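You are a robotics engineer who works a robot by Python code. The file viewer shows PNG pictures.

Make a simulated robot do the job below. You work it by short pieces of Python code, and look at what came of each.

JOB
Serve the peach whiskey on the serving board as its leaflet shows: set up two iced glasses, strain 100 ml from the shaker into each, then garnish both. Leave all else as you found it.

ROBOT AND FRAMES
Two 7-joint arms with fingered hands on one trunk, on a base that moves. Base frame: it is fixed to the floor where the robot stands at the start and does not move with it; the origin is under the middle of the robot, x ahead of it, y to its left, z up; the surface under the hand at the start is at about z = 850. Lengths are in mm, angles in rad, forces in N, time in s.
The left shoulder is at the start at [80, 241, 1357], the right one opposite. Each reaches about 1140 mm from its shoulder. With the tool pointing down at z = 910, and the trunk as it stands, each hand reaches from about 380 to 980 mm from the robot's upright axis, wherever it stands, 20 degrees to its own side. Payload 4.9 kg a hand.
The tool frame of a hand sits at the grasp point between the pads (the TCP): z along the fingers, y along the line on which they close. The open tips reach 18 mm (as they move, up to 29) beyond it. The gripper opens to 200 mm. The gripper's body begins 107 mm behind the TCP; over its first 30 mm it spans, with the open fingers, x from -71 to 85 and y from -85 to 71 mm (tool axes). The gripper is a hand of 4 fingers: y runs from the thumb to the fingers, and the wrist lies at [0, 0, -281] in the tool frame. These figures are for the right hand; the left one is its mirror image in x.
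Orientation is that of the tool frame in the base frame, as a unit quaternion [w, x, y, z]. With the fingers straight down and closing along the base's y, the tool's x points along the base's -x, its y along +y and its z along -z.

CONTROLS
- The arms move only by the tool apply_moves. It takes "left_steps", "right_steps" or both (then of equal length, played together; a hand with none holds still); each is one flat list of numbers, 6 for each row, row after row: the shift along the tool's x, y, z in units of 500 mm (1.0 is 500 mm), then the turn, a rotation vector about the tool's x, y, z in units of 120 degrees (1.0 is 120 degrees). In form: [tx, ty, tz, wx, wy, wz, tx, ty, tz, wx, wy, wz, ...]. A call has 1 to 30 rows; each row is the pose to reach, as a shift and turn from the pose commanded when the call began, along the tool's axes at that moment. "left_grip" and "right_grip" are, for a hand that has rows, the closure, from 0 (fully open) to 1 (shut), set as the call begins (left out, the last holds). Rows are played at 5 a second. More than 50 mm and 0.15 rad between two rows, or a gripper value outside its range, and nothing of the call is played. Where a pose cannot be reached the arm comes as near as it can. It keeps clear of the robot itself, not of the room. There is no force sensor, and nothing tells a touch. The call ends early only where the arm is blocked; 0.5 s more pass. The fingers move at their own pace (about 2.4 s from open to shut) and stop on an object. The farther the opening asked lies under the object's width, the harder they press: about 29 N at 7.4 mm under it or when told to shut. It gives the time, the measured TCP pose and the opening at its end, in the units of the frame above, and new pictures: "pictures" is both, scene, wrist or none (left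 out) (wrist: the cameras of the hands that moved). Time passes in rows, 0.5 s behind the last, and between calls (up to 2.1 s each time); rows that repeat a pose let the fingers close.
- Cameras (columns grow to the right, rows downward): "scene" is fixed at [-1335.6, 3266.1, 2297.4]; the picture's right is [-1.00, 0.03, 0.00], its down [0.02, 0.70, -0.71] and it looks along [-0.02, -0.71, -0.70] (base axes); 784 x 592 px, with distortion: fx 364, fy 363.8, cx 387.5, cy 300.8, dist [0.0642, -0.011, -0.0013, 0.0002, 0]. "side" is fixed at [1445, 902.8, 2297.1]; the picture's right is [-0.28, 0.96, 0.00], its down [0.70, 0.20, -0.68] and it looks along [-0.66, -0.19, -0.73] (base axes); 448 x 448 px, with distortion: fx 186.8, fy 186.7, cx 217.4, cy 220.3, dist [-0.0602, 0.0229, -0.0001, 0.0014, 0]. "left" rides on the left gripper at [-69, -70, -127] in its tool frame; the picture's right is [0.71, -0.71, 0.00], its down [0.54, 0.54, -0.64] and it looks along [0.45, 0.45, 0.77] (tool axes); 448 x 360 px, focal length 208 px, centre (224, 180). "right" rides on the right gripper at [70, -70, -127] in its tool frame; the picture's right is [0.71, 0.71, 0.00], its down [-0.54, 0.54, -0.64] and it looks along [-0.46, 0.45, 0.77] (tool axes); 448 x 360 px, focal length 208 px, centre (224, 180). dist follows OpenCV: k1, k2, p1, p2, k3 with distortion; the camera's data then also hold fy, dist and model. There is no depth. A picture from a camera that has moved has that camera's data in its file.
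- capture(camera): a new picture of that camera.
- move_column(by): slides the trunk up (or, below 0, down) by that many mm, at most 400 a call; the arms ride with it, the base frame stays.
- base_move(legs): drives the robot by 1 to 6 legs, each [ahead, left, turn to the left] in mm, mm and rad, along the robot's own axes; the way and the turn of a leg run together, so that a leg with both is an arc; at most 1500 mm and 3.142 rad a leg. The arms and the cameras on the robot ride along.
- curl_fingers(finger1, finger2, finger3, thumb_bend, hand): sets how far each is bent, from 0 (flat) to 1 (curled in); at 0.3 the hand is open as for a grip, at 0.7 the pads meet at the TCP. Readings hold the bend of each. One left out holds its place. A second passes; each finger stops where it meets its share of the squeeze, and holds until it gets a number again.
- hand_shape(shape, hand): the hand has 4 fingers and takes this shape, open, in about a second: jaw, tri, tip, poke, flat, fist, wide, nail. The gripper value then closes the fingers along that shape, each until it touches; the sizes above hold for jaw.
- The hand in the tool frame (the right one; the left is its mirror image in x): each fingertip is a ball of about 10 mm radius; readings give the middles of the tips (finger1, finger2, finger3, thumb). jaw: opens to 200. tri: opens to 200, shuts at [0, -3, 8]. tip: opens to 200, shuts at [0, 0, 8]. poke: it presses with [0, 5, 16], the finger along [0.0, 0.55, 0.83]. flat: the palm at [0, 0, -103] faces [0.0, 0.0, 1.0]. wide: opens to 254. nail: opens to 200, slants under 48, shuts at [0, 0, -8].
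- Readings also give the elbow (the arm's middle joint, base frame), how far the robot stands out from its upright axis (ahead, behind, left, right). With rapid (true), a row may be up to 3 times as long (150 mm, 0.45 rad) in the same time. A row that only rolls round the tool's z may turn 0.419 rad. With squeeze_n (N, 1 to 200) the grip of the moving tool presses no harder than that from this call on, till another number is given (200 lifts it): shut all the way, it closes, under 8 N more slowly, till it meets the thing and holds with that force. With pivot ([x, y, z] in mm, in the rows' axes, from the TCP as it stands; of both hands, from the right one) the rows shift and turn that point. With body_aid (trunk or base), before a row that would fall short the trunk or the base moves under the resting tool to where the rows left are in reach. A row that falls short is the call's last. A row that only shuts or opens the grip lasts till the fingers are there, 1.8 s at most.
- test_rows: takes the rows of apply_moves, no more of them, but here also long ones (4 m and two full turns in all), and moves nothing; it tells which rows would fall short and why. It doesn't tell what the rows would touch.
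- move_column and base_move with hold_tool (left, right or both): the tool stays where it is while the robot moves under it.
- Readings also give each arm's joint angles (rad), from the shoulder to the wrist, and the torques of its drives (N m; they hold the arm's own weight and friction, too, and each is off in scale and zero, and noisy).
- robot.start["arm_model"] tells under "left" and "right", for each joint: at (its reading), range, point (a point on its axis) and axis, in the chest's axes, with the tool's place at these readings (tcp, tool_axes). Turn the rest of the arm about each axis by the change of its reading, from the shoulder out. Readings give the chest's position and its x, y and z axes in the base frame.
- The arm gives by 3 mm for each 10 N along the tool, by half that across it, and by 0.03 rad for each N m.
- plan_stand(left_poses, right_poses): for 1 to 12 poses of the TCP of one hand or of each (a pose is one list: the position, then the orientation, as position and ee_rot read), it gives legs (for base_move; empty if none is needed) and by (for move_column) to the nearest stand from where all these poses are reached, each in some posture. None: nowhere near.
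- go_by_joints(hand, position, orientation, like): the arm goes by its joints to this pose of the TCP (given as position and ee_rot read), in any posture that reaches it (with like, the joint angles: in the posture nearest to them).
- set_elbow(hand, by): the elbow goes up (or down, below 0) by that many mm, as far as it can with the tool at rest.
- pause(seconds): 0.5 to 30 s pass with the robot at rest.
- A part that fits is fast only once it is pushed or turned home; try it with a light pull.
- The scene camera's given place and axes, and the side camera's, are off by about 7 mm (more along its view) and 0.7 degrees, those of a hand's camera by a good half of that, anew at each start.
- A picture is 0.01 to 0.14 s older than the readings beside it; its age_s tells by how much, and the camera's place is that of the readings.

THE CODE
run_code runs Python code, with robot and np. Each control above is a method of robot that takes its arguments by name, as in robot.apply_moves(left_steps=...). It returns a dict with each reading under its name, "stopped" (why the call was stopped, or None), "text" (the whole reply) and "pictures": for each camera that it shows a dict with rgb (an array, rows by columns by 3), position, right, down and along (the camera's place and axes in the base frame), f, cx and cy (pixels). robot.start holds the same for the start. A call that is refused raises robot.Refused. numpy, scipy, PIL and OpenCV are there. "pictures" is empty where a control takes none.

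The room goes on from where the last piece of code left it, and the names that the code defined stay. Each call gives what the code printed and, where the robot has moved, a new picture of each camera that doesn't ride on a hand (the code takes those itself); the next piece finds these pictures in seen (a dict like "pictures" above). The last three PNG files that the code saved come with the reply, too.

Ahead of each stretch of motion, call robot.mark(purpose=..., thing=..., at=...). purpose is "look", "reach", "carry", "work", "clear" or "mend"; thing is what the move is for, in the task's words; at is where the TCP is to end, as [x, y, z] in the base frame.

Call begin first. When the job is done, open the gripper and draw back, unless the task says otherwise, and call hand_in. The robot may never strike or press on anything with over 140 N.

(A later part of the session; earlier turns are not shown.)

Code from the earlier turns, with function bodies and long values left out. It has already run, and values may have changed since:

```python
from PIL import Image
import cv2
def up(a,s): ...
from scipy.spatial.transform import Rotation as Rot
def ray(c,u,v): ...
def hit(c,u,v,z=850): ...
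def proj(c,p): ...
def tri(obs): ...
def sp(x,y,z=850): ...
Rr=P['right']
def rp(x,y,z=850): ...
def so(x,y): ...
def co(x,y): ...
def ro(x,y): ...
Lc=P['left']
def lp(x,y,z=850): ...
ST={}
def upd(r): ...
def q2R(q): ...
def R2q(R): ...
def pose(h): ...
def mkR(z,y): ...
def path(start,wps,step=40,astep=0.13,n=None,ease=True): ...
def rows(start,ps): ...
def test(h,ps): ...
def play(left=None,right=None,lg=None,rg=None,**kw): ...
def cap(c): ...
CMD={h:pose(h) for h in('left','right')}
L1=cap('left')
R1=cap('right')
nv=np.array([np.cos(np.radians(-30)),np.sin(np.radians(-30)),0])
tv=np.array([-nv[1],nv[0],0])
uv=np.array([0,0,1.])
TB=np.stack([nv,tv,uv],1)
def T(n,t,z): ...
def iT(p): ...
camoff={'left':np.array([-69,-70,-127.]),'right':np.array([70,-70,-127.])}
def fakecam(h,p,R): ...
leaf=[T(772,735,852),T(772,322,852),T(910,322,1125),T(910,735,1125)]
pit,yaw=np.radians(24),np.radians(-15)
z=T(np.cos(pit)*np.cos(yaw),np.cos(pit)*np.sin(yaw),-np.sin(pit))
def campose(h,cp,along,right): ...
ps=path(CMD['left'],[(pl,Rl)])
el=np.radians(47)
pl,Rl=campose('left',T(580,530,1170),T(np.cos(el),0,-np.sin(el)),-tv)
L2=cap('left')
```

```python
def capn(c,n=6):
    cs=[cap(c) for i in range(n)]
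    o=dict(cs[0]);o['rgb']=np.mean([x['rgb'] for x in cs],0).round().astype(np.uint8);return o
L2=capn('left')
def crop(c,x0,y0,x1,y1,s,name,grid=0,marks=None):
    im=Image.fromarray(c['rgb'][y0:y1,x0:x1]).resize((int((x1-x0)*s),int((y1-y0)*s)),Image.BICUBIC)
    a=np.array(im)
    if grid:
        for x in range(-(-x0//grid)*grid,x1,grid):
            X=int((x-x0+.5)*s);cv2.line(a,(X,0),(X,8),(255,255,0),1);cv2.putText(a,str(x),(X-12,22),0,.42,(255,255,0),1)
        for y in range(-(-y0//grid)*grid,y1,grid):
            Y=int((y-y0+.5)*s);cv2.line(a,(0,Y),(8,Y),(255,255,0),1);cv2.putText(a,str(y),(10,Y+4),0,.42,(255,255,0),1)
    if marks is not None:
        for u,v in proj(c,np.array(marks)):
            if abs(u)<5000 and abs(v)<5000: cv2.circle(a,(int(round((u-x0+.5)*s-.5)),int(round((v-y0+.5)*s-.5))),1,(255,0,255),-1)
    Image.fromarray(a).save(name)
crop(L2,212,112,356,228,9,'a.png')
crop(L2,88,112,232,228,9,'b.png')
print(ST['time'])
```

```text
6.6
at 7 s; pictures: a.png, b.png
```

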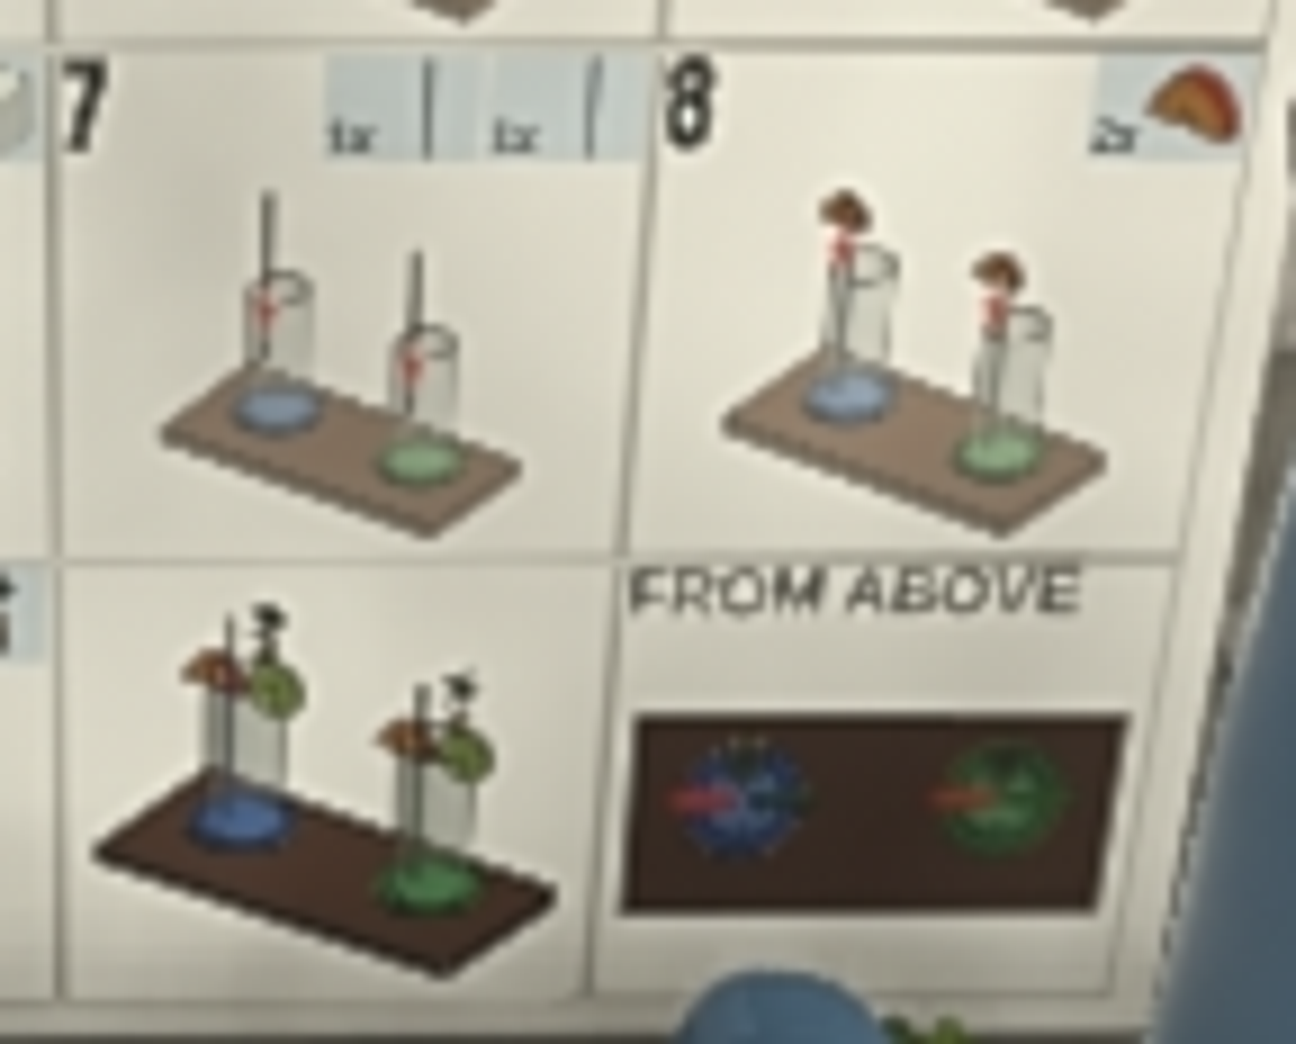

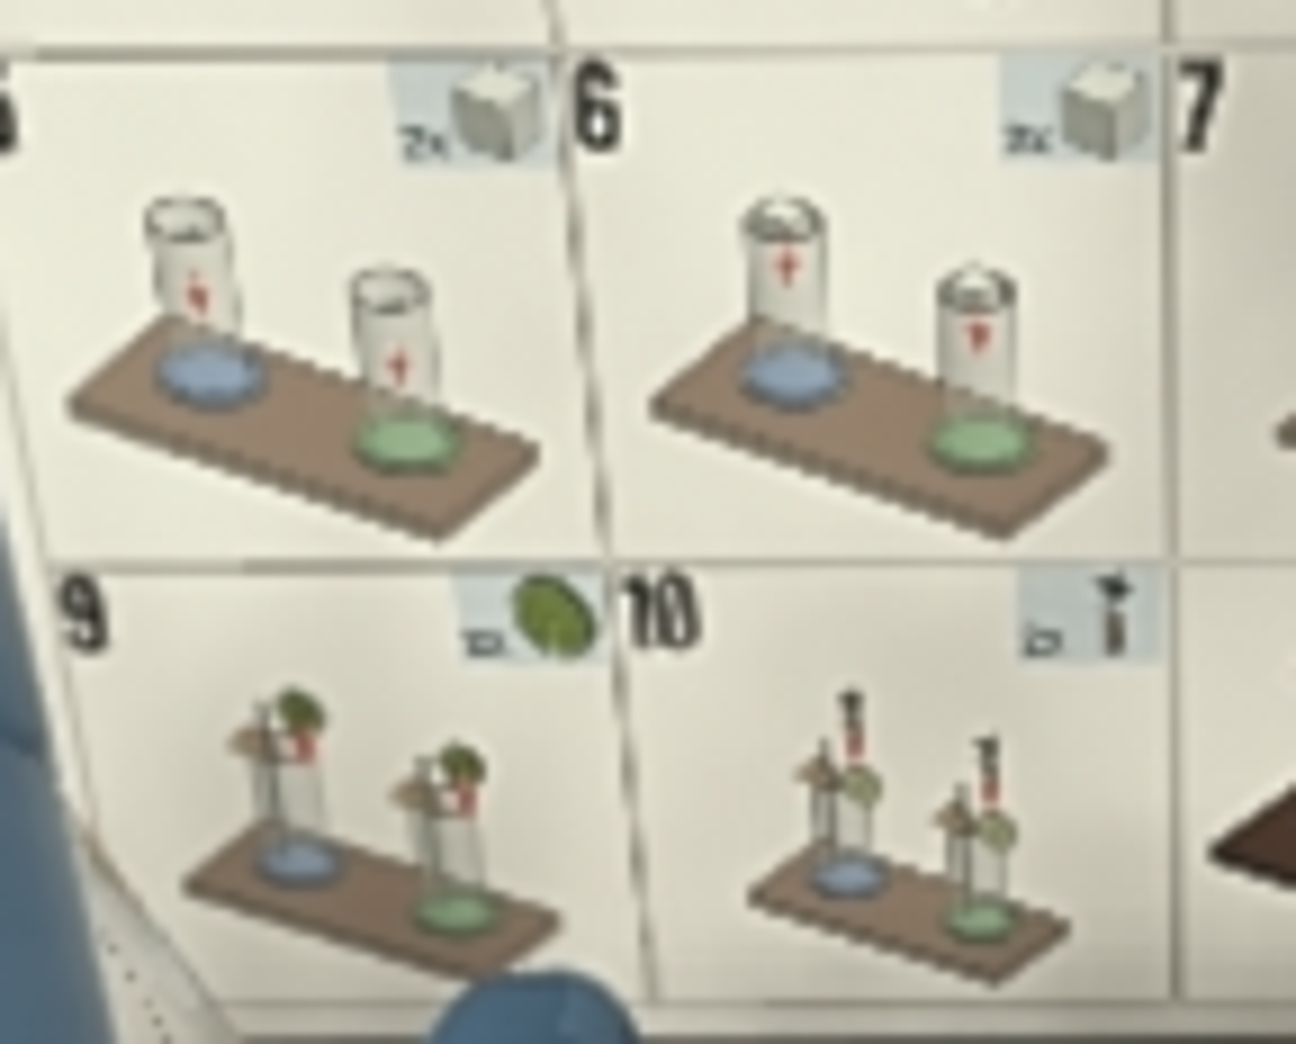

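```python
crop(L1,80,150,160,230,12,'a.png',grid=10)
crop(L2,90,190,350,300,5,'b.png',grid=10)
def o25(c,x,y): return (c,(x+.5)/2.5-.5,(y+.5)/2.5-.5)
def tt(obs):
    p,e=tri(obs);return np.round(iT(p),1),[list(x) for x in e]
print('board front right corner',tt([o25(Lc,645,38),o25(L1,828,20)]))
print('guest label',tt([o25(Lc,468,45),o25(L1,668,122)]))
print('board front left',[iT(hit(*o25(L1,402,433),z)) for z in (850,865)])
print('host ring',[iT(hit(*o25(L1,350,277),z)) for z in (865,)])
print('blue',[iT(hit(*o25(L1,285,492),z)) for z in (860,870,880)])
print('table corner',iT(hit(*o25(L1,326,560),850)))
print('glass rim',tt([o25(Rr,825,478),o25(R1,740,467)]))
print('ice1',tt([o25(Rr,573,376),o25(R1,541,437)]))
print('green straw top',[iT(hit(*o25(R1,510,775),z)) for z in (1040,1060)])
print('straw tube top',tt([o25(Rr,441,563),o25(R1,523,624)]))
print('straw tube top',tt([o25(Rr,461,600),o25(R1,563,645)]))
print('blue straw top',tt([o25(Rr,435,755),co(490,205)]))
print('board back right',tt([o25(Rr,690,503),o25(R1,729,495)]))
```

```text
board front right corner (array([472.8, 237.1, 856. ]), [[np.float64(0.0), np.float64(-0.1)], [np.float64(-0.0), np.float64(0.1)]])
guest label (array([493.1, 316.2, 862.9]), [[np.float64(0.9), np.float64(-1.7)], [np.float64(-0.4), np.float64(1.8)]])
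board front left [array([471.4, 588.4, 850. ]), array([475.7, 575.9, 865. ])]
host ring [array([565.3, 497.8, 865. ])]
blue [array([507.4, 702.1, 860. ]), array([509.2, 689.8, 870. ]), array([511. , 677.6, 880. ])]
table corner [433.7 774.2 850. ]
glass rim (array([562. ,  94. , 991.1]), [[np.float64(-0.1), np.float64(-0.4)], [np.float64(0.2), np.float64(0.4)]])
ice1 (array([696.2,  69. , 868.2]), [[np.float64(-0.0), np.float64(-0.5)], [np.float64(0.2), np.float64(0.4)]])
green straw top [array([ 875.4,  210.3, 1040. ]), array([ 828.5,  170.7, 1060. ])]
straw tube top (array([842.6, 186.9, 923. ]), [[np.float64(-0.0), np.float64(-0.2)], [np.float64(0.1), np.float64(0.2)]])
straw tube top (array([851.5, 251. , 915.9]), [[np.float64(-0.0), np.float64(-0.3)], [np.float64(0.1), np.float64(0.3)]])
blue straw top (array([ 850.5,  237.3, 1076.7]), [[np.float64(-5.8), np.float64(13.8)], [np.float64(2.3), np.float64(2.6)]])
board back right (array([625.9, 237.3, 862.3]), [[np.float64(0.1), np.float64(0.7)], [np.float64(-0.3), np.float64(-0.6)]])
at 7 s; pictures: a.png, b.png
```

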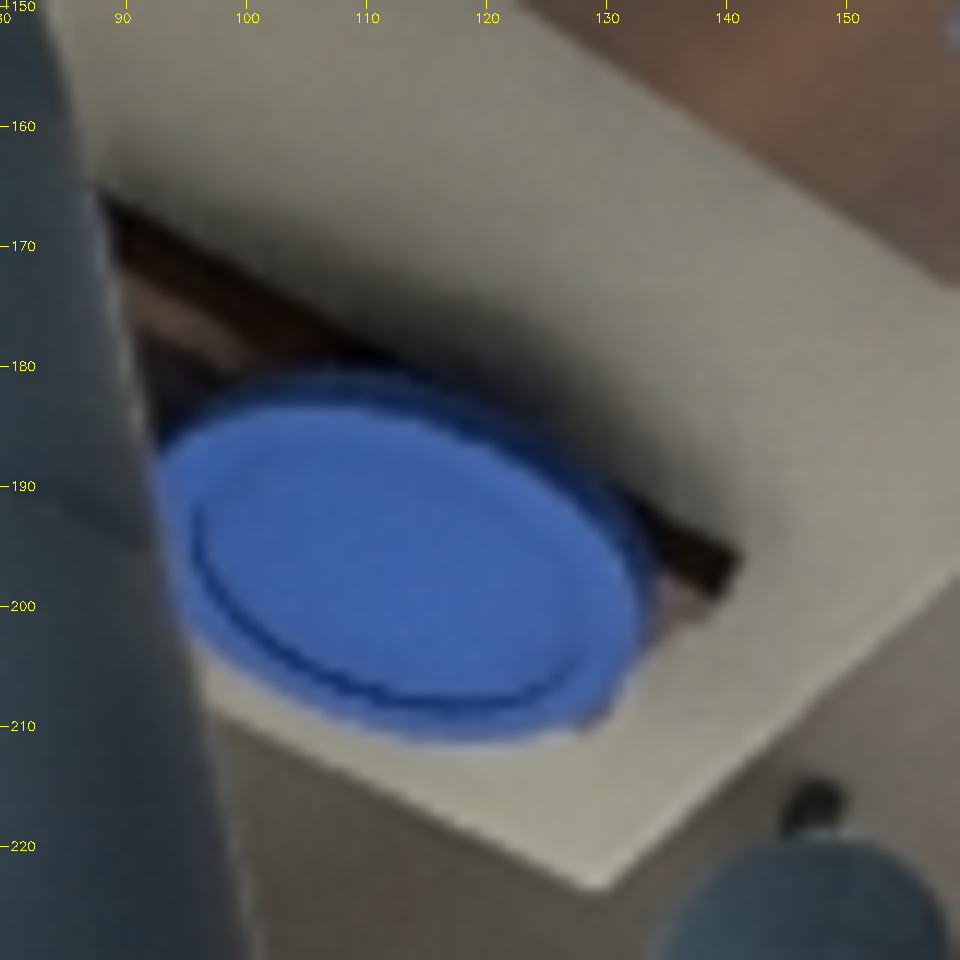

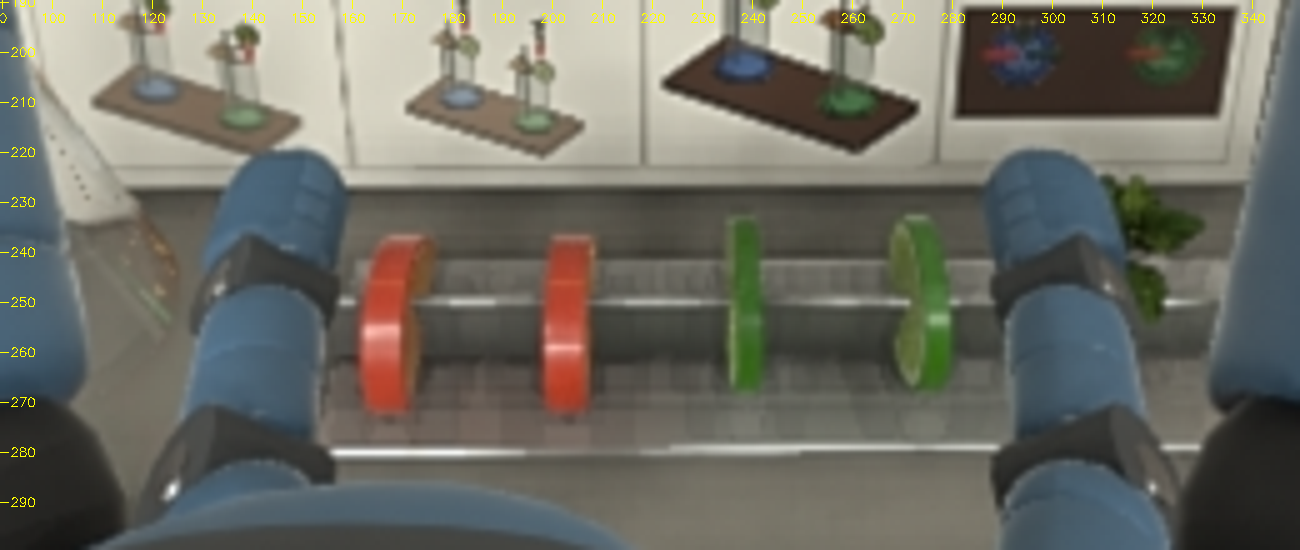

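```python
def down(h,camaz,tilt=0,tiltaz=0):
    # tool pointing down; camaz: azimuth (deg, table frame, 0=+n, 90=+t) of the side the camera is on
    R0=mkR([0,0,-1],tv); c=iT(R0.apply(camoff[h]*[1,1,0])); a0=-45 if h=='left' else -135
    R=Rot.from_rotvec(uv*np.radians(camaz-a0))*R0
    if tilt:
        d=T(np.cos(np.radians(tiltaz)),np.sin(np.radians(tiltaz)),0)   # fingers lean toward d
        R=Rot.from_rotvec(np.cross(-uv,d)*np.radians(tilt))*R
    return R
OB={'shaker':(750,247,45,1062),'glassR':(562,94,34,995),'glassL':(735,715,45,995),'straw1':(843,187,6,1065),'straw2':(848,245,6,1065)}
def sdf(q):
    # q: table-frame points -> dict of distances
    D={}
    for k,(n,t,r,zt) in OB.items():
        a=np.hypot(q[:,0]-n,q[:,1]-t)-r;b=q[:,2]-zt
        D[k]=np.where((a>0)&(b>0),np.hypot(a,b),np.maximum(a,b))
    def box(lo,hi,q=q):
        d=np.maximum(np.array(lo)-q,q-np.array(hi));return np.linalg.norm(np.maximum(d,0),axis=1)+np.minimum(d.max(1),0)
    D['table']=box([432,-1000,800],[980,775,850])
    D['board']=box([472,237,850],[628,580,865])
    D['rack']=box([685,320,850],[745,640,945])
    a=np.radians(27);w=q-[772,0,850];ql=np.stack([w[:,0]*np.sin(a)+w[:,2]*np.cos(a),w[:,1],w[:,0]*np.cos(a)-w[:,2]*np.sin(a)],1)
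    D['leaflet']=box([0,318,0],[305,740,20],ql)
    D['leaflet2']=box([0,-430,0],[305,-5,20],ql)
    return D
def handpts(h,tips=None,rad=None):
    if tips is None:
        tips=ST[h+'_fingertips'] if rad is None else [[rad,0,12],[0,rad,12],[-rad,0,12],[0,-rad,12]]
    P_=[]
    for tp in np.array(tips,float):
        d=tp*[1,1,0];d/=max(np.linalg.norm(d),1e-6);b=d*55+[0,0,-110]
        r=np.hypot(tp[0],tp[1]);bul=np.interp(r,[10,110,150],[22,10,5])
        for s in np.linspace(0,1,7): P_.append([*(b+(tp-b)*s+d*bul*4*s*(1-s)),15-5*s])
    for a in np.arange(8)*np.pi/4: P_.append([45*np.cos(a),45*np.sin(a),-135,32])
    for z in(-190,-235,-281): P_.append([0,0,z,52])
    P_.append([*(camoff[h]+[0,0,-10]),24])
    return np.array(P_)
def clear(h,ps,skip=(),extra=None,**k):
    H=handpts(h,**k);best={}
    if extra is not None: H=np.vstack([H,extra])
    for i,(p,R) in enumerate(ps):
        for n,d in sdf(iT(p+R.apply(H[:,:3]))).items():
            m=(d-H[:,3]).min()
            if n not in skip and m<best.get(n,(60,))[0]: best[n]=(round(float(m)),i)
    return best
Rc=down('left',180)
mid=mkR(T(np.cos(.85),0,-np.sin(.85)),tv)*Rot.from_rotvec([0,0,np.radians(45)])
ps=path(CMD['left'],[(T(590,590,1080),mid),(T(510,680,985),Rc)])
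print(len(ps),clear('left',ps),test('left',ps))
print([np.round(iT(p+R.apply(camoff['left'])-p)) for p,R in ps[::4]])
```

```text
28 {'glassL': (46, 2), 'rack': (22, 0)} every row is in reach
left fingertips at the last pose, as now bent (base frame): [[675.0, 307.0, 978.0], [810.0, 229.0, 978.0], [887.0, 364.0, 978.0], [753.0, 442.0, 977.0]]
[array([-111.,   -4.,  116.]), array([-95., -32., 126.]), array([-85., -65., 120.]), array([-83., -93., 101.]), array([-102.,  -79.,   96.]), array([-114.,  -47.,  103.]), array([-109.,  -15.,  117.])]
at 7 s; pictures: scene, side
```

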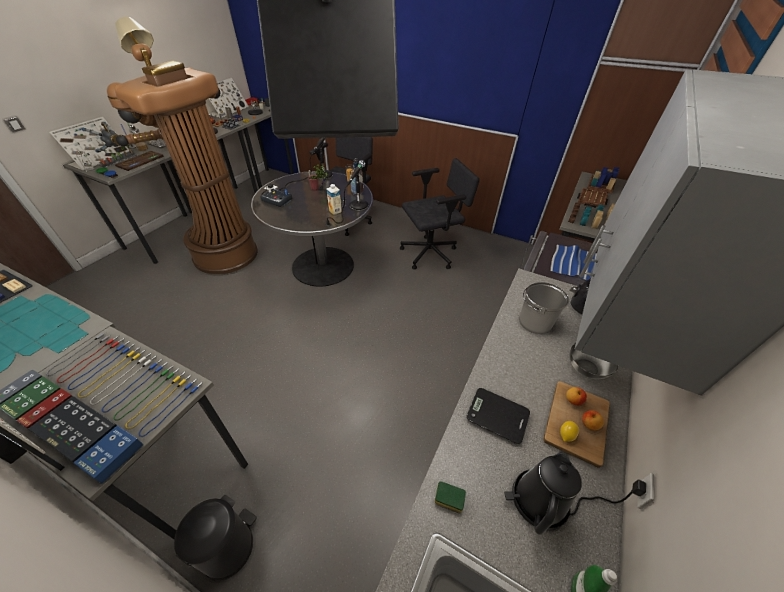

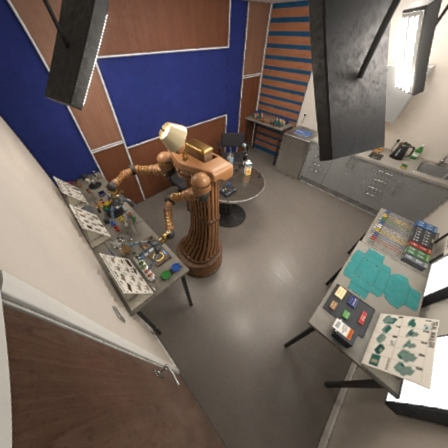

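```python
robot.mark(purpose="reach",thing="the blue coaster",at=list(T(510,680,878)))
r=play(left=ps,lg=0.2)
L3=capn('left')
crop(L3,0,0,448,360,3,'a.png',grid=20)
print(r['left_fingertips'],r['left_bend'])
```

```text
left t 12.9 pos [781.9 334.7 985.7] err [0.2 0.8 0.7] rot err 0.004 open 158.0 q [-0.829, 1.288, 1.641, 2.244, -1.302, -1.696, -2.197] elbow [485.2, 45.9, 1226.8]
[[-88.9, -0.4, 8.5], [-0.1, 88.9, 8.2], [89.6, 0.2, 8.3], [0.0, -89.9, 8.2]] [0.38, 0.38, 0.38, 0.39]
at 13 s; pictures: scene, side, a.png
```

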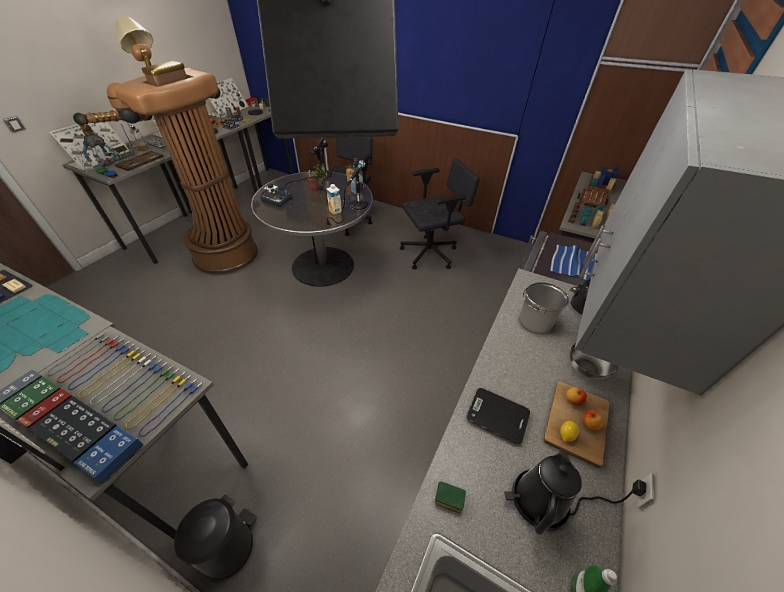

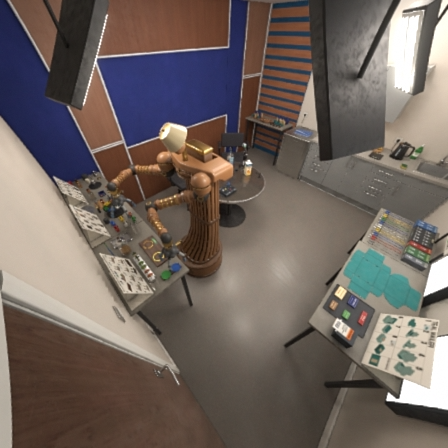

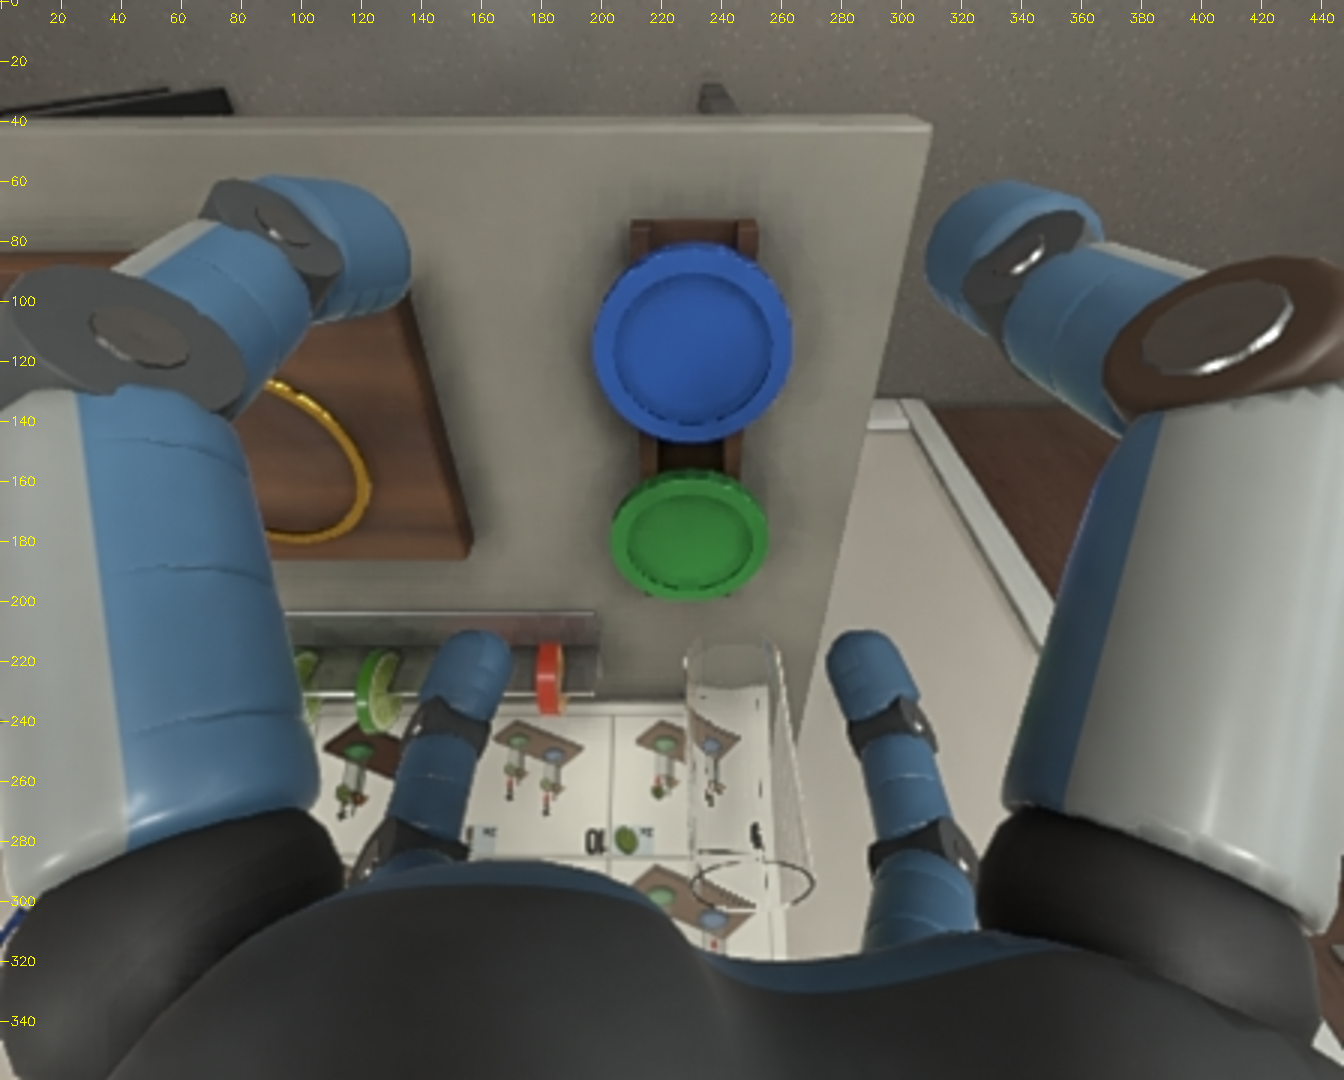

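```python
def tcp_of(c,h):
    n=NOM[h]
    Rc_=np.stack([c['right'],c['down'],c['along']],1)
    R=Rot.from_matrix(Rc_@n[1].T); return c['position']-R.apply(n[0]),R
NOM={}
for h,c in(('left',L3),('right',cap('right'))):
    p,R=pose(h);NOM[h]=(R.inv().apply(c['position']-p),R.inv().as_matrix()@np.stack([c['right'],c['down'],c['along']],1))
    print(np.round(NOM[h][0],2).tolist(),np.round(NOM[h][1],4).tolist())
def tiles(items,name,w=12,s=10,cols=5):
    ims=[]
    for lab,c,u,v in items:
        M=np.array([[s,0,-(u-w)*s],[0,s,-(v-w)*s]],float)
        a=cv2.warpAffine(c['rgb'],M,(2*w*s,2*w*s),flags=cv2.INTER_CUBIC)
        a=np.clip((a-np.percentile(a,1))*255./max(30,np.percentile(a,99.5)-np.percentile(a,1)),0,255).astype(np.uint8)
        m=w*s
        for d in(-1,1):
            cv2.line(a,(m+d*6,m),(m+d*20,m),(255,0,255),1);cv2.line(a,(m,m+d*6),(m,m+d*20),(255,0,255),1)
        cv2.putText(a,'%s %.1f %.1f'%(lab,u,v),(3,12),0,.42,(0,255,255),1);a[-1]=0;a[:,-1]=0
        ims.append(a)
    while len(ims)%cols: ims.append(ims[0]*0)
    Image.fromarray(np.vstack([np.hstack(ims[i:i+cols]) for i in range(0,len(ims),cols)])).save(name)
PIC={'L0':Lc,'L1':L1,'L2':L2,'L3':L3,'R0':Rr,'R1':R1}
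FE=[('tc','L1',129,223.6),('tc','L3',310.3,42),('bfr','L0',257.5,15),('bfr','L1',331,7.6),('bfl','L1',160,173),('bbl','L3',155,185.8),
('st','L1',140,199.4),('st','L3',210,76.5),('g1','L2',155.6,174),('g1','L3',203,285),('g2','L2',160.3,222.8),('g2','L3',203.3,237.4),
('ga','L0',153.5,17.5),('ga','L1',237.8,69.8),('gb','L0',160.3,37.3),('gb','L1',246,79.6),('gc','L0',220.6,16),('gc','L1',295.6,30.5),('gd','L1',288.5,18),('rk','L3',197.3,203.6)]
tiles([(a+' '+b,PIC[b],u,v) for a,b,u,v in FE],'a.png')
p,R=pose('left')
mk=[p+R.apply(np.array(t)) for t in ST['left_fingertips']]
a=np.array(up(L3['rgb'],3))
for m in mk:
    (u,v),=proj(L3,m);d=np.linalg.norm(m-L3['position']);cv2.circle(a,(int(u*3+1),int(v*3+1)),int(3*208.3*10/((m-L3['position'])@L3['along'])),(255,0,255),1)
Image.fromarray(a).save('b.png')
```

```text
[-69.46, -70.05, -126.12] [[0.7051, 0.5442, 0.4545], [-0.7092, 0.5402, 0.4533], [0.0012, -0.6419, 0.7668]]
[69.56, -69.76, -127.63] [[0.7086, -0.5405, -0.4537], [0.7057, 0.542, 0.4563], [-0.0007, -0.6435, 0.7654]]
at 13 s; pictures: a.png, b.png
```

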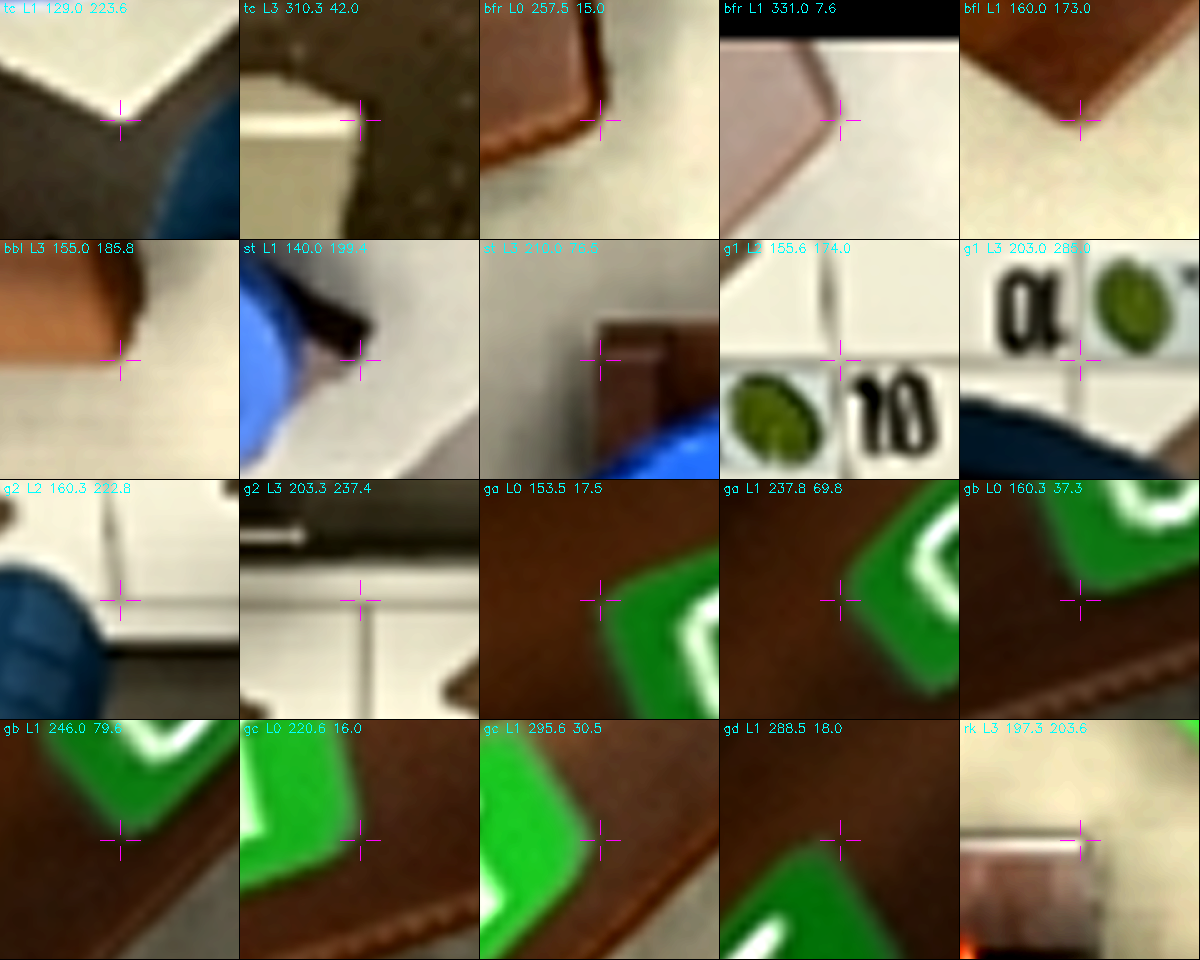

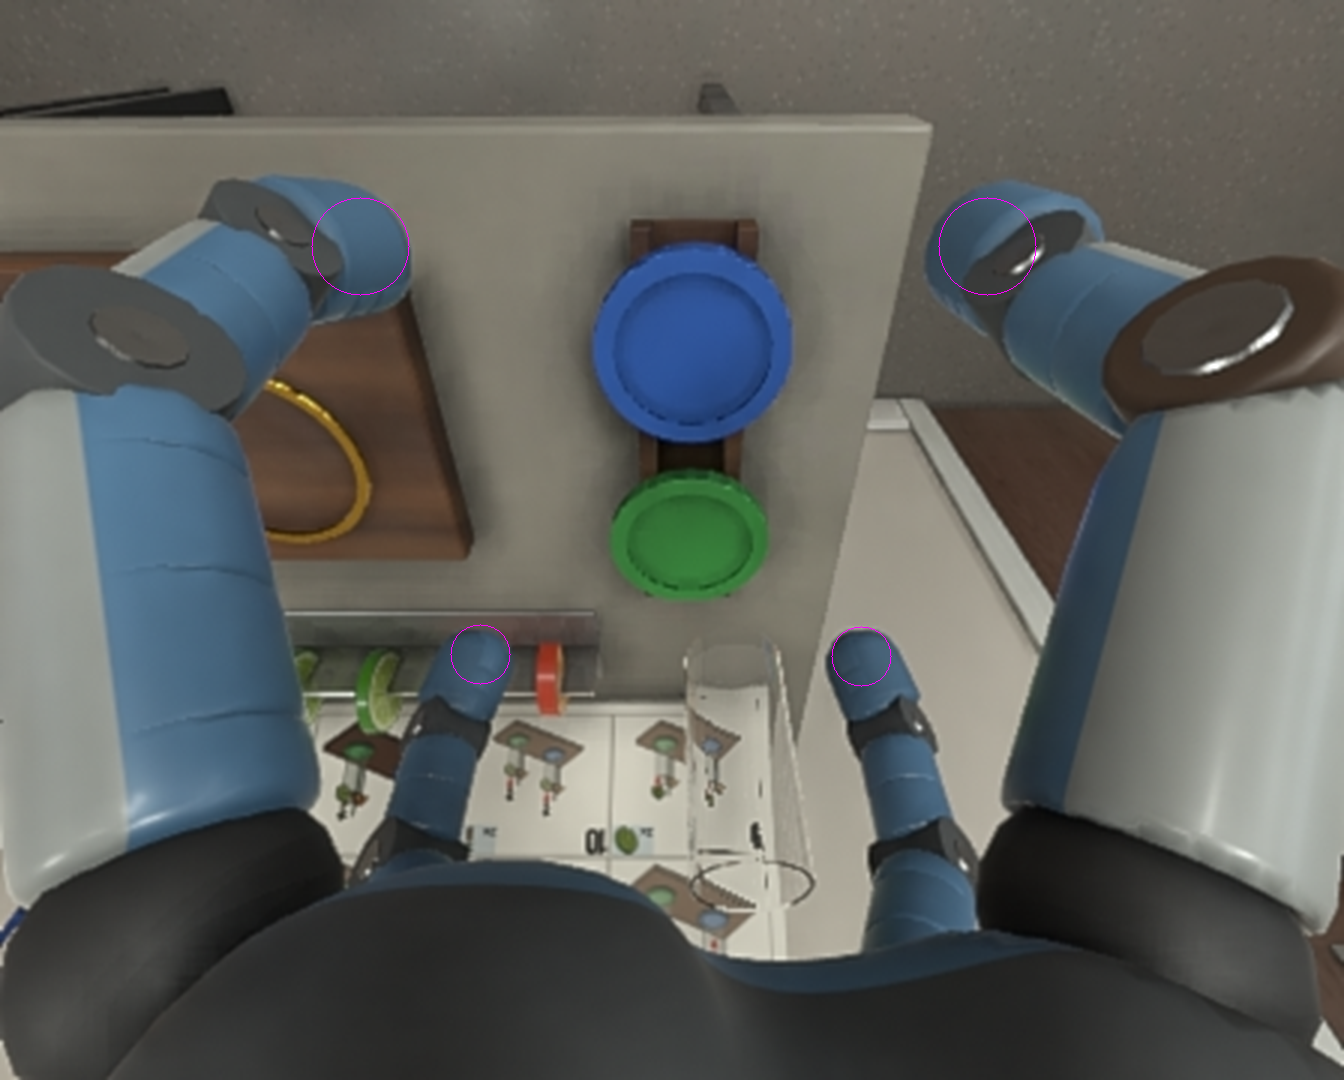

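```python
from scipy.optimize import least_squares
from scipy.ndimage import map_coordinates, gaussian_filter1d
DEL={'L':np.zeros(6),'R':np.zeros(6)};DP={}
def corr(c,d,dp=None):
    M=np.stack([c['right'],c['down'],c['along']],1);U,_,V=np.linalg.svd(M);M=U@V
    o=dict(c);o['position']=c['position']+M@d[:3];M2=M@Rot.from_rotvec(d[3:]/1000).as_matrix()
    if dp is not None:
        o['position']=o['position']+dp[:3];M2=Rot.from_rotvec(dp[3:]/1000).as_matrix()@M2
    o['right'],o['down'],o['along']=M2.T;return o
def cam(n): return corr(PIC[n],DEL[n[0]],DP.get(n))
def pj(c,q):
    p=np.atleast_2d(q)@TB.T-c['position'];z=p@c['along']
    return np.stack([c['cx']+c['f']*(p@c['right'])/z,c['cy']+c['f']*(p@c['down'])/z],1)
def ht(c,uv_,z):
    uv_=np.atleast_2d(np.array(uv_,float));d=np.outer((uv_[:,0]-c['cx'])/c['f'],c['right'])+np.outer((uv_[:,1]-c['cy'])/c['f'],c['down'])+c['along']
    return (c['position']+d*((z-c['position'][2])/d[:,2])[:,None])@TB
def circ(x,a): return np.stack([x[0]+x[3]*np.cos(a),x[1]+x[3]*np.sin(a),x[2]+0*a],1)
def cres(c,x,pts):
    q=ht(c,pts,x[2]);a=np.arctan2(q[:,1]-x[1],q[:,0]-x[0])
    for it in range(3):
        p0=pj(c,circ(x,a));tg=(pj(c,circ(x,a+1e-3))-p0)/1e-3
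        if it<2: a=a+np.clip(((pts-p0)*tg).sum(1)/(tg*tg).sum(1),-.3,.3)
    tg/=np.linalg.norm(tg,axis=1)[:,None]
    return (pts-p0)[:,0]*tg[:,1]-(pts-p0)[:,1]*tg[:,0]
def snap(c,x,angs,chan,mode,w=3):
    a=np.radians(np.array(angs,float));p0=pj(c,circ(x,a));tg=pj(c,circ(x,a+1e-3))-p0;tg/=np.linalg.norm(tg,axis=1)[:,None]
    nr=np.stack([tg[:,1],-tg[:,0]],1);ce=pj(c,x[:3])[0];nr*=np.sign(((p0-ce)*nr).sum(1))[:,None]
    I=c['rgb'].astype(float)@np.array(chan,float);s=np.arange(-w,w+.01,.1);o=[]
    for p,n_,t_ in zip(p0,nr,tg):
        if not(2<p[0]<445 and 2<p[1]<357): continue
        v=np.mean([map_coordinates(I,[p[1]+s*n_[1]+k*t_[1],p[0]+s*n_[0]+k*t_[0]],order=3 if 0 else 1,mode='nearest') for k in(-1,0,1)],0)
        v=gaussian_filter1d(v,4,mode='nearest')
        g={'ridge':v,'fall':-np.gradient(v),'rise':np.gradient(v)}[mode];i=g.argmax()
        if 1<i<len(s)-2:o.append(p+s[i]*n_)
    return np.array(o)
FT={};OBS=[];PRI=[]
def addpt(f,pic,u,v):
    OBS.append(('pt',f,pic,np.array([u,v],float)))
    o=[(cam(p),*d) for k,ff,p,d in OBS if ff==f and k=='pt']
    if len(o)>1: FT[f]=iT(tri(o)[0])
def addc(f,pic,pts):
    OBS[:]=[o for o in OBS if not(o[1]==f and o[2]==pic)];OBS.append(('c',f,pic,np.array(pts,float)))
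def BA(show=True):
    ob=[o for o in OBS if o[1] in FT];fs=sorted({o[1] for o in ob});ps=sorted({o[2] for o in ob})
    x0=np.concatenate([DEL['L'],DEL['R']]+[DP.get(p,np.zeros(6)) for p in ps]+[FT[f] for f in fs])
    def un(x):
        D={'L':x[:6],'R':x[6:12]};Q={p:x[12+6*i:18+6*i] for i,p in enumerate(ps)};k=12+6*len(ps);F={}
        for f in fs:F[f]=x[k:k+len(FT[f])];k+=len(FT[f])
        return D,Q,F
    def res(x,det=False):
        D,Q,F=un(x);Cs={p:corr(PIC[p],D[p[0]],Q[p]) for p in ps};r=[]
        for k,f,p,d in ob:
            e=(pj(Cs[p],F[f])[0]-d) if k=='pt' else cres(Cs[p],F[f],d)
            if det: print(f,p,'%.2f'%np.sqrt(np.mean(e**2)),end='; ')
            r.append(e/.5 if k=='pt' else e/.4*min(1,np.sqrt(10/len(e))))
        for h in 'LR': r.append(D[h]/[2,2,2.5,5,5,5])
        for p in ps:r.append(Q[p]/[.4,.4,.4,1.2,1.2,1.2])
        for fn in PRI:r.append(np.atleast_1d(fn(F)))
        return np.concatenate(r)
    s=least_squares(res,x0,loss='soft_l1',f_scale=1.5,max_nfev=40)
    D,Q,F=un(s.x);DEL.update(D);DP.update(Q);FT.update(F)
    if show:
        res(s.x,True);print();print(DEL)
        for f in fs:print(f,FT[f],end='; ')
        print()
def view(n,x0,y0,x1,y1,s,name,circles=(),pts=(),px=(),grid=10,gain=False):
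    c=cam(n) if isinstance(n,str) else n
    crop(c,x0,y0,x1,y1,s,name,grid=grid);a=np.array(Image.open(name))
    if gain:
        b=c['rgb'][y0:y1,x0:x1];lo,hi=np.percentile(b,1),np.percentile(b,99);a=np.clip((a-lo)*255./(hi-lo),0,255).astype(np.uint8)
    def dot(uv_,col,r=1):
        for u,v in uv_:
            if abs(u)<5000 and abs(v)<5000:cv2.circle(a,(int(round((u-x0+.5)*s-.5)),int(round((v-y0+.5)*s-.5))),r,col,-1)
    for x in circles:dot(pj(c,circ(x,np.radians(np.arange(0,360,10.)))),(255,0,255))
    if len(pts):dot(pj(c,np.array(pts,float)),(0,255,255),2)
    if len(px):dot(px,(255,0,0))
    Image.fromarray(a).save(name)
for f in [('tc','L1',129,223.9),('tc','L3',310.5,42.2),('st','L1',140,199.4),('st','L3',209.7,75.6),('g1','L2',154.7,174),('g1','L3',202.5,285),('g2','L2',160.3,223),('g2','L3',203.9,237.8),
('ga','L0',153.3,17.0),('ga','L1',237.6,68.6),('gb','L0',161.3,37.2),('gb','L1',247.3,79.6),('gc','L0',220.6,16),('gc','L1',295.2,30.5)]: addpt(*f)
def cfit(c,pts,z):
    q=ht(c,pts,z);s=np.linalg.lstsq(np.c_[2*q[:,:2],np.ones(len(q))],(q[:,:2]**2).sum(1),rcond=None)[0];return np.array([s[0],s[1],z,np.sqrt(s[2]+s[0]**2+s[1]**2)])
FT['host']=cfit(cam('L1'),np.array([[335,208],[275,262],[362,351],[427,295]])/2.5-.3,865)
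FT['guest']=cfit(cam('L1'),np.array([[470,10],[560,122],[670,10]])/2.5-.3,865)
Y=[1,.6,-1.6]
addc('host','L1',snap(cam('L1'),FT['host'],range(0,360,10),Y,'ridge',4))
addc('guest','L1',snap(cam('L1'),FT['guest'],range(0,360,10),Y,'ridge',4))
pts=snap(cam('L3'),FT['host'],range(-10,140,8),Y,'ridge',6);addc('host','L3',pts[pts[:,0]>92])
pts=snap(cam('L0'),FT['guest'],range(0,360,8),Y,'ridge',6);addc('guest','L0',pts[(pts[:,0]<36)|(pts[:,1]<32)])
for p in('R0','R1'):
    pts=snap(cam(p),FT['guest'],range(0,360,10),Y,'ridge',4);I=PIC[p]['rgb'].astype(float)@Y
    addc('guest',p,pts[map_coordinates(I,pts.T[::-1],order=1)>70])
FT['blue']=cfit(cam('L3'),np.array([[197.5,114],[263.5,114],[230,147]]),878)
addc('blue','L3',snap(cam('L3'),FT['blue'],range(-90,91,10),[-1,0,1],'fall'))
addc('blue','L1',[[96,204.8],[100,207],[105,209.2],[110,210.7],[117,211.5],[123,211],[131,206.5],[133,200],[130,194.5],[123,188.3],[115,184.5],[106,183],[99,184]])
PRI.append(lambda F:(F['tc'][2]-850)/1.5);PRI.append(lambda F:(F['host'][2:]-F['guest'][2:])/.2)
BA()
view('L3',180,60,290,320,4,'a.png',circles=[FT['blue']])
view('R1',250,150,360,250,9,'b.png',circles=[FT['guest']])
```

```text
Traceback (most recent call last):
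  File "code14", line 89, in <module>
    pts=snap(cam('L0'),FT['guest'],range(0,360,8),Y,'ridge',6);addc('guest','L0',pts[(pts[:,0]<36)|(pts[:,1]<32)])
                                                                                      ~~~^^^^^
IndexError: too many indices for array: array is 1-dimensional, but 2 were indexed
at 13 s; pictures: none, as the robot has not moved
```

```python
pts=snap(cam('L0'),FT['host'],range(0,360,8),Y,'ridge',6);addc('host','L0',pts[(pts[:,0]<36)|(pts[:,1]<32)])
for p in('R0','R1'):
    pts=snap(cam(p),FT['guest'],range(0,360,10),Y,'ridge',4);I=PIC[p]['rgb'].astype(float)@Y
    addc('guest',p,pts[map_coordinates(I,pts.T[::-1],order=1)>70])
FT['blue']=cfit(cam('L3'),np.array([[197.5,114],[263.5,114],[230,147]]),878)
addc('blue','L3',snap(cam('L3'),FT['blue'],range(-90,91,10),[-1,0,1],'fall'))
addc('blue','L1',[[96,204.8],[100,207],[105,209.2],[110,210.7],[117,211.5],[123,211],[131,206.5],[133,200],[130,194.5],[123,188.3],[115,184.5],[106,183],[99,184]])
PRI.append(lambda F:(F['tc'][2]-850)/1.5);PRI.append(lambda F:(F['host'][2:]-F['guest'][2:])/.2)
BA()
view('L3',180,60,290,320,4,'a.png',circles=[FT['blue']])
view('R1',250,150,360,250,9,'b.png',circles=[FT['guest']])
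```

```text
tc L1 0.21; tc L3 0.08; st L1 0.23; st L3 0.11; g1 L2 0.15; g1 L3 0.18; g2 L2 0.08; g2 L3 0.09; ga L0 0.18; ga L1 0.20; gb L0 0.07; gb L1 0.07; gc L0 0.36; gc L1 0.36; host L1 0.09; guest L1 0.12; host L3 4.51; host L0 0.13; guest R0 0.21; guest R1 0.10; blue L3 0.16; blue L1 0.46; 
{'L': array([ 0.4,  1. , -4.1,  6.9,  1.1,  2.9]), 'R': array([ 0.2, -1.7, -1.5,  4.6,  3. , -0.7])}
blue [511.9 689.7 874.   40.1]; g1 [809.1 641.5 940.7]; g2 [766.4 640.8 866.1]; ga [506.5 351.6 872.7]; gb [486.8 351.8 870.2]; gc [487.8 276.9 872.4]; guest [562.8 314.9 873.6  43.5]; host [563.  495.  873.6  43.6]; st [467.3 666.  862.4]; tc [437.6 774.6 849.7];
at 13 s; pictures: a.png, b.png
```

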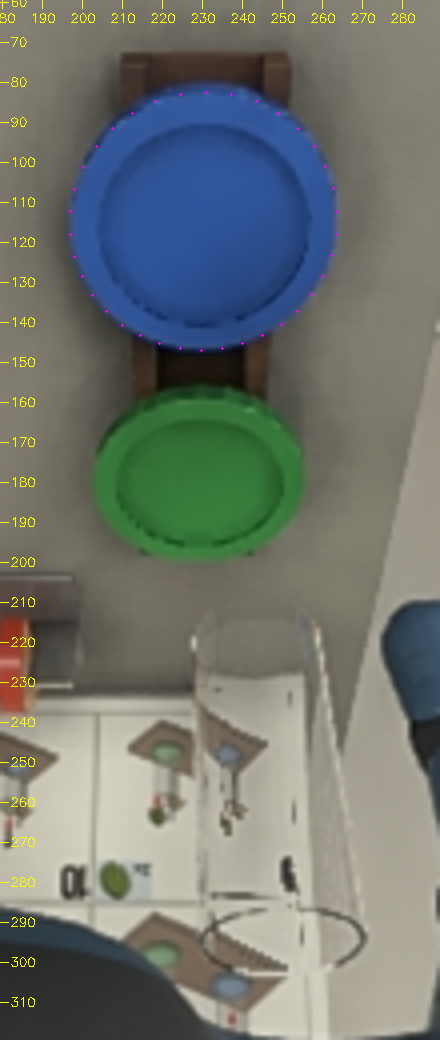

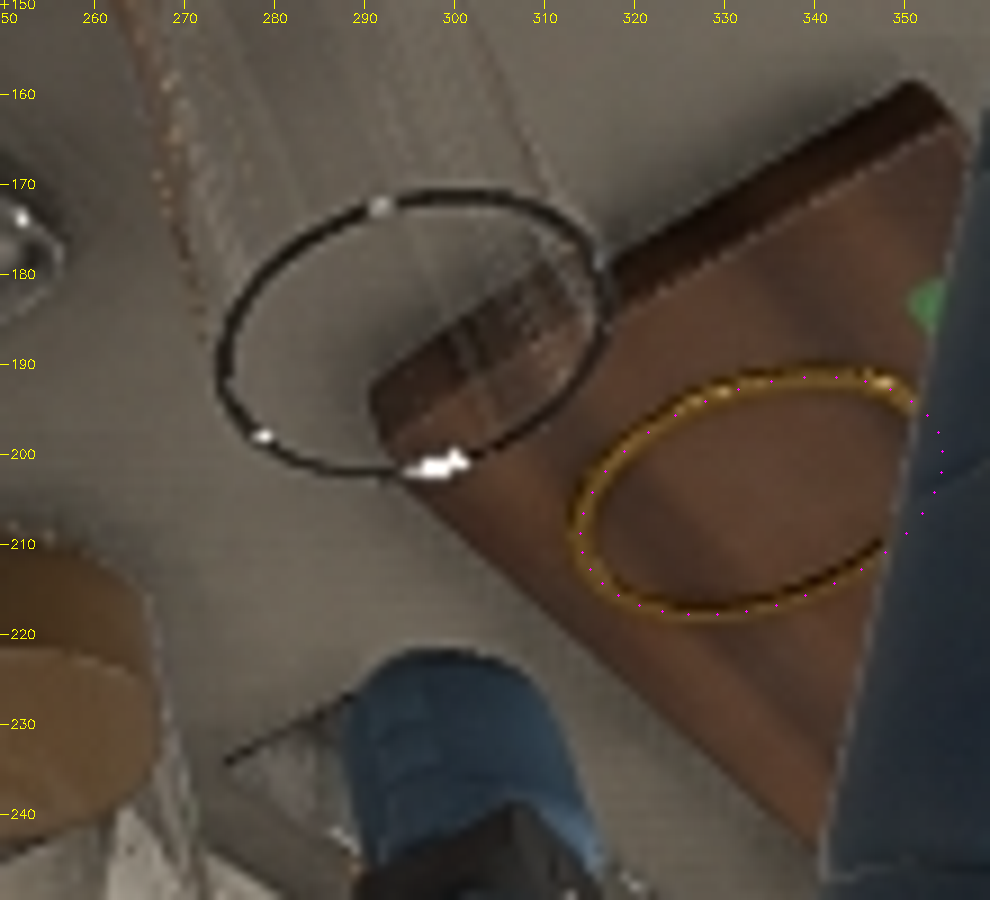

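```python
pts=snap(cam('L3'),FT['host'],range(-10,140,8),Y,'ridge',3);addc('host','L3',pts[pts[:,0]>92])
FT['green']=cfit(cam('L3'),np.array([[203.3,180],[255.5,180],[229,199.5]]),874)
addc('green','L3',snap(cam('L3'),FT['green'],range(-90,91,10),[-.5,1,-.5],'fall'))
FT['gR']=cfit(cam('R1'),np.array([[274.5,190],[300,171.3],[316.7,182],[290,202]]),990)
for p in('R0','R1'):
    pts=snap(cam(p),FT['gR'],range(0,360,10),[-1,-1,-1],'ridge',3);pts=pts[np.abs(cres(cam(p),cfit(cam(p),pts,990),pts))<.8];addc('gR',p,pts)
PRI.append(lambda F:(F['blue'][2:]-F['green'][2:])/.2)
BA()
pts=np.array([[230.3,294],[233,290],[240,287],[250,286.3],[260,287.3],[268,290.5],[271,294],[268,298.5],[262,301.3],[235,299.7]])
for z in(975,980,985,990,995):print(cfit(cam('L3'),pts,z))
view('L3',80,110,170,200,10,'a.png',circles=[FT['host']])
view('L3',215,200,285,310,10,'b.png',gain=True,px=pts)
```

```text
tc L1 0.17; tc L3 0.07; st L1 0.17; st L3 0.08; g1 L2 0.14; g1 L3 0.17; g2 L2 0.08; g2 L3 0.09; ga L0 0.18; ga L1 0.20; gb L0 0.07; gb L1 0.08; gc L0 0.36; gc L1 0.36; host L1 0.08; guest L1 0.13; host L0 0.13; guest R0 0.21; guest R1 0.10; blue L3 0.15; blue L1 0.47; host L3 0.16; green L3 0.13; gR R0 0.22; gR R1 0.18; 
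{'L': array([ 0.4,  0.9, -4.5,  6. ,  0.9,  3.9]), 'R': array([ 0.8, -2. , -1.3,  3.2,  2.4, -1.5])}
blue [512.  689.7 874.1  40.1]; g1 [808.1 641.3 941.7]; g2 [765.5 640.6 867.3]; gR [559.9  93.  991.2  28. ]; ga [506.6 351.4 873.4]; gb [486.9 351.6 871. ]; gc [487.8 276.8 873.2]; green [611.2 689.6 874.1  40.1]; guest [562.7 314.7 874.1  43.5]; host [563.1 494.6 874.   43.5]; st [467.2 666.1 862.5]; tc [437.7 774.8 849.7]; 
[767.7 723.7 975.   32.7]
[754.9 722.2 980.   31.6]
[742.2 720.7 985.   30.4]
[729.4 719.3 990.   29.2]
[716.7 717.8 995.   28.1]
at 13 s; pictures: a.png, b.png
```

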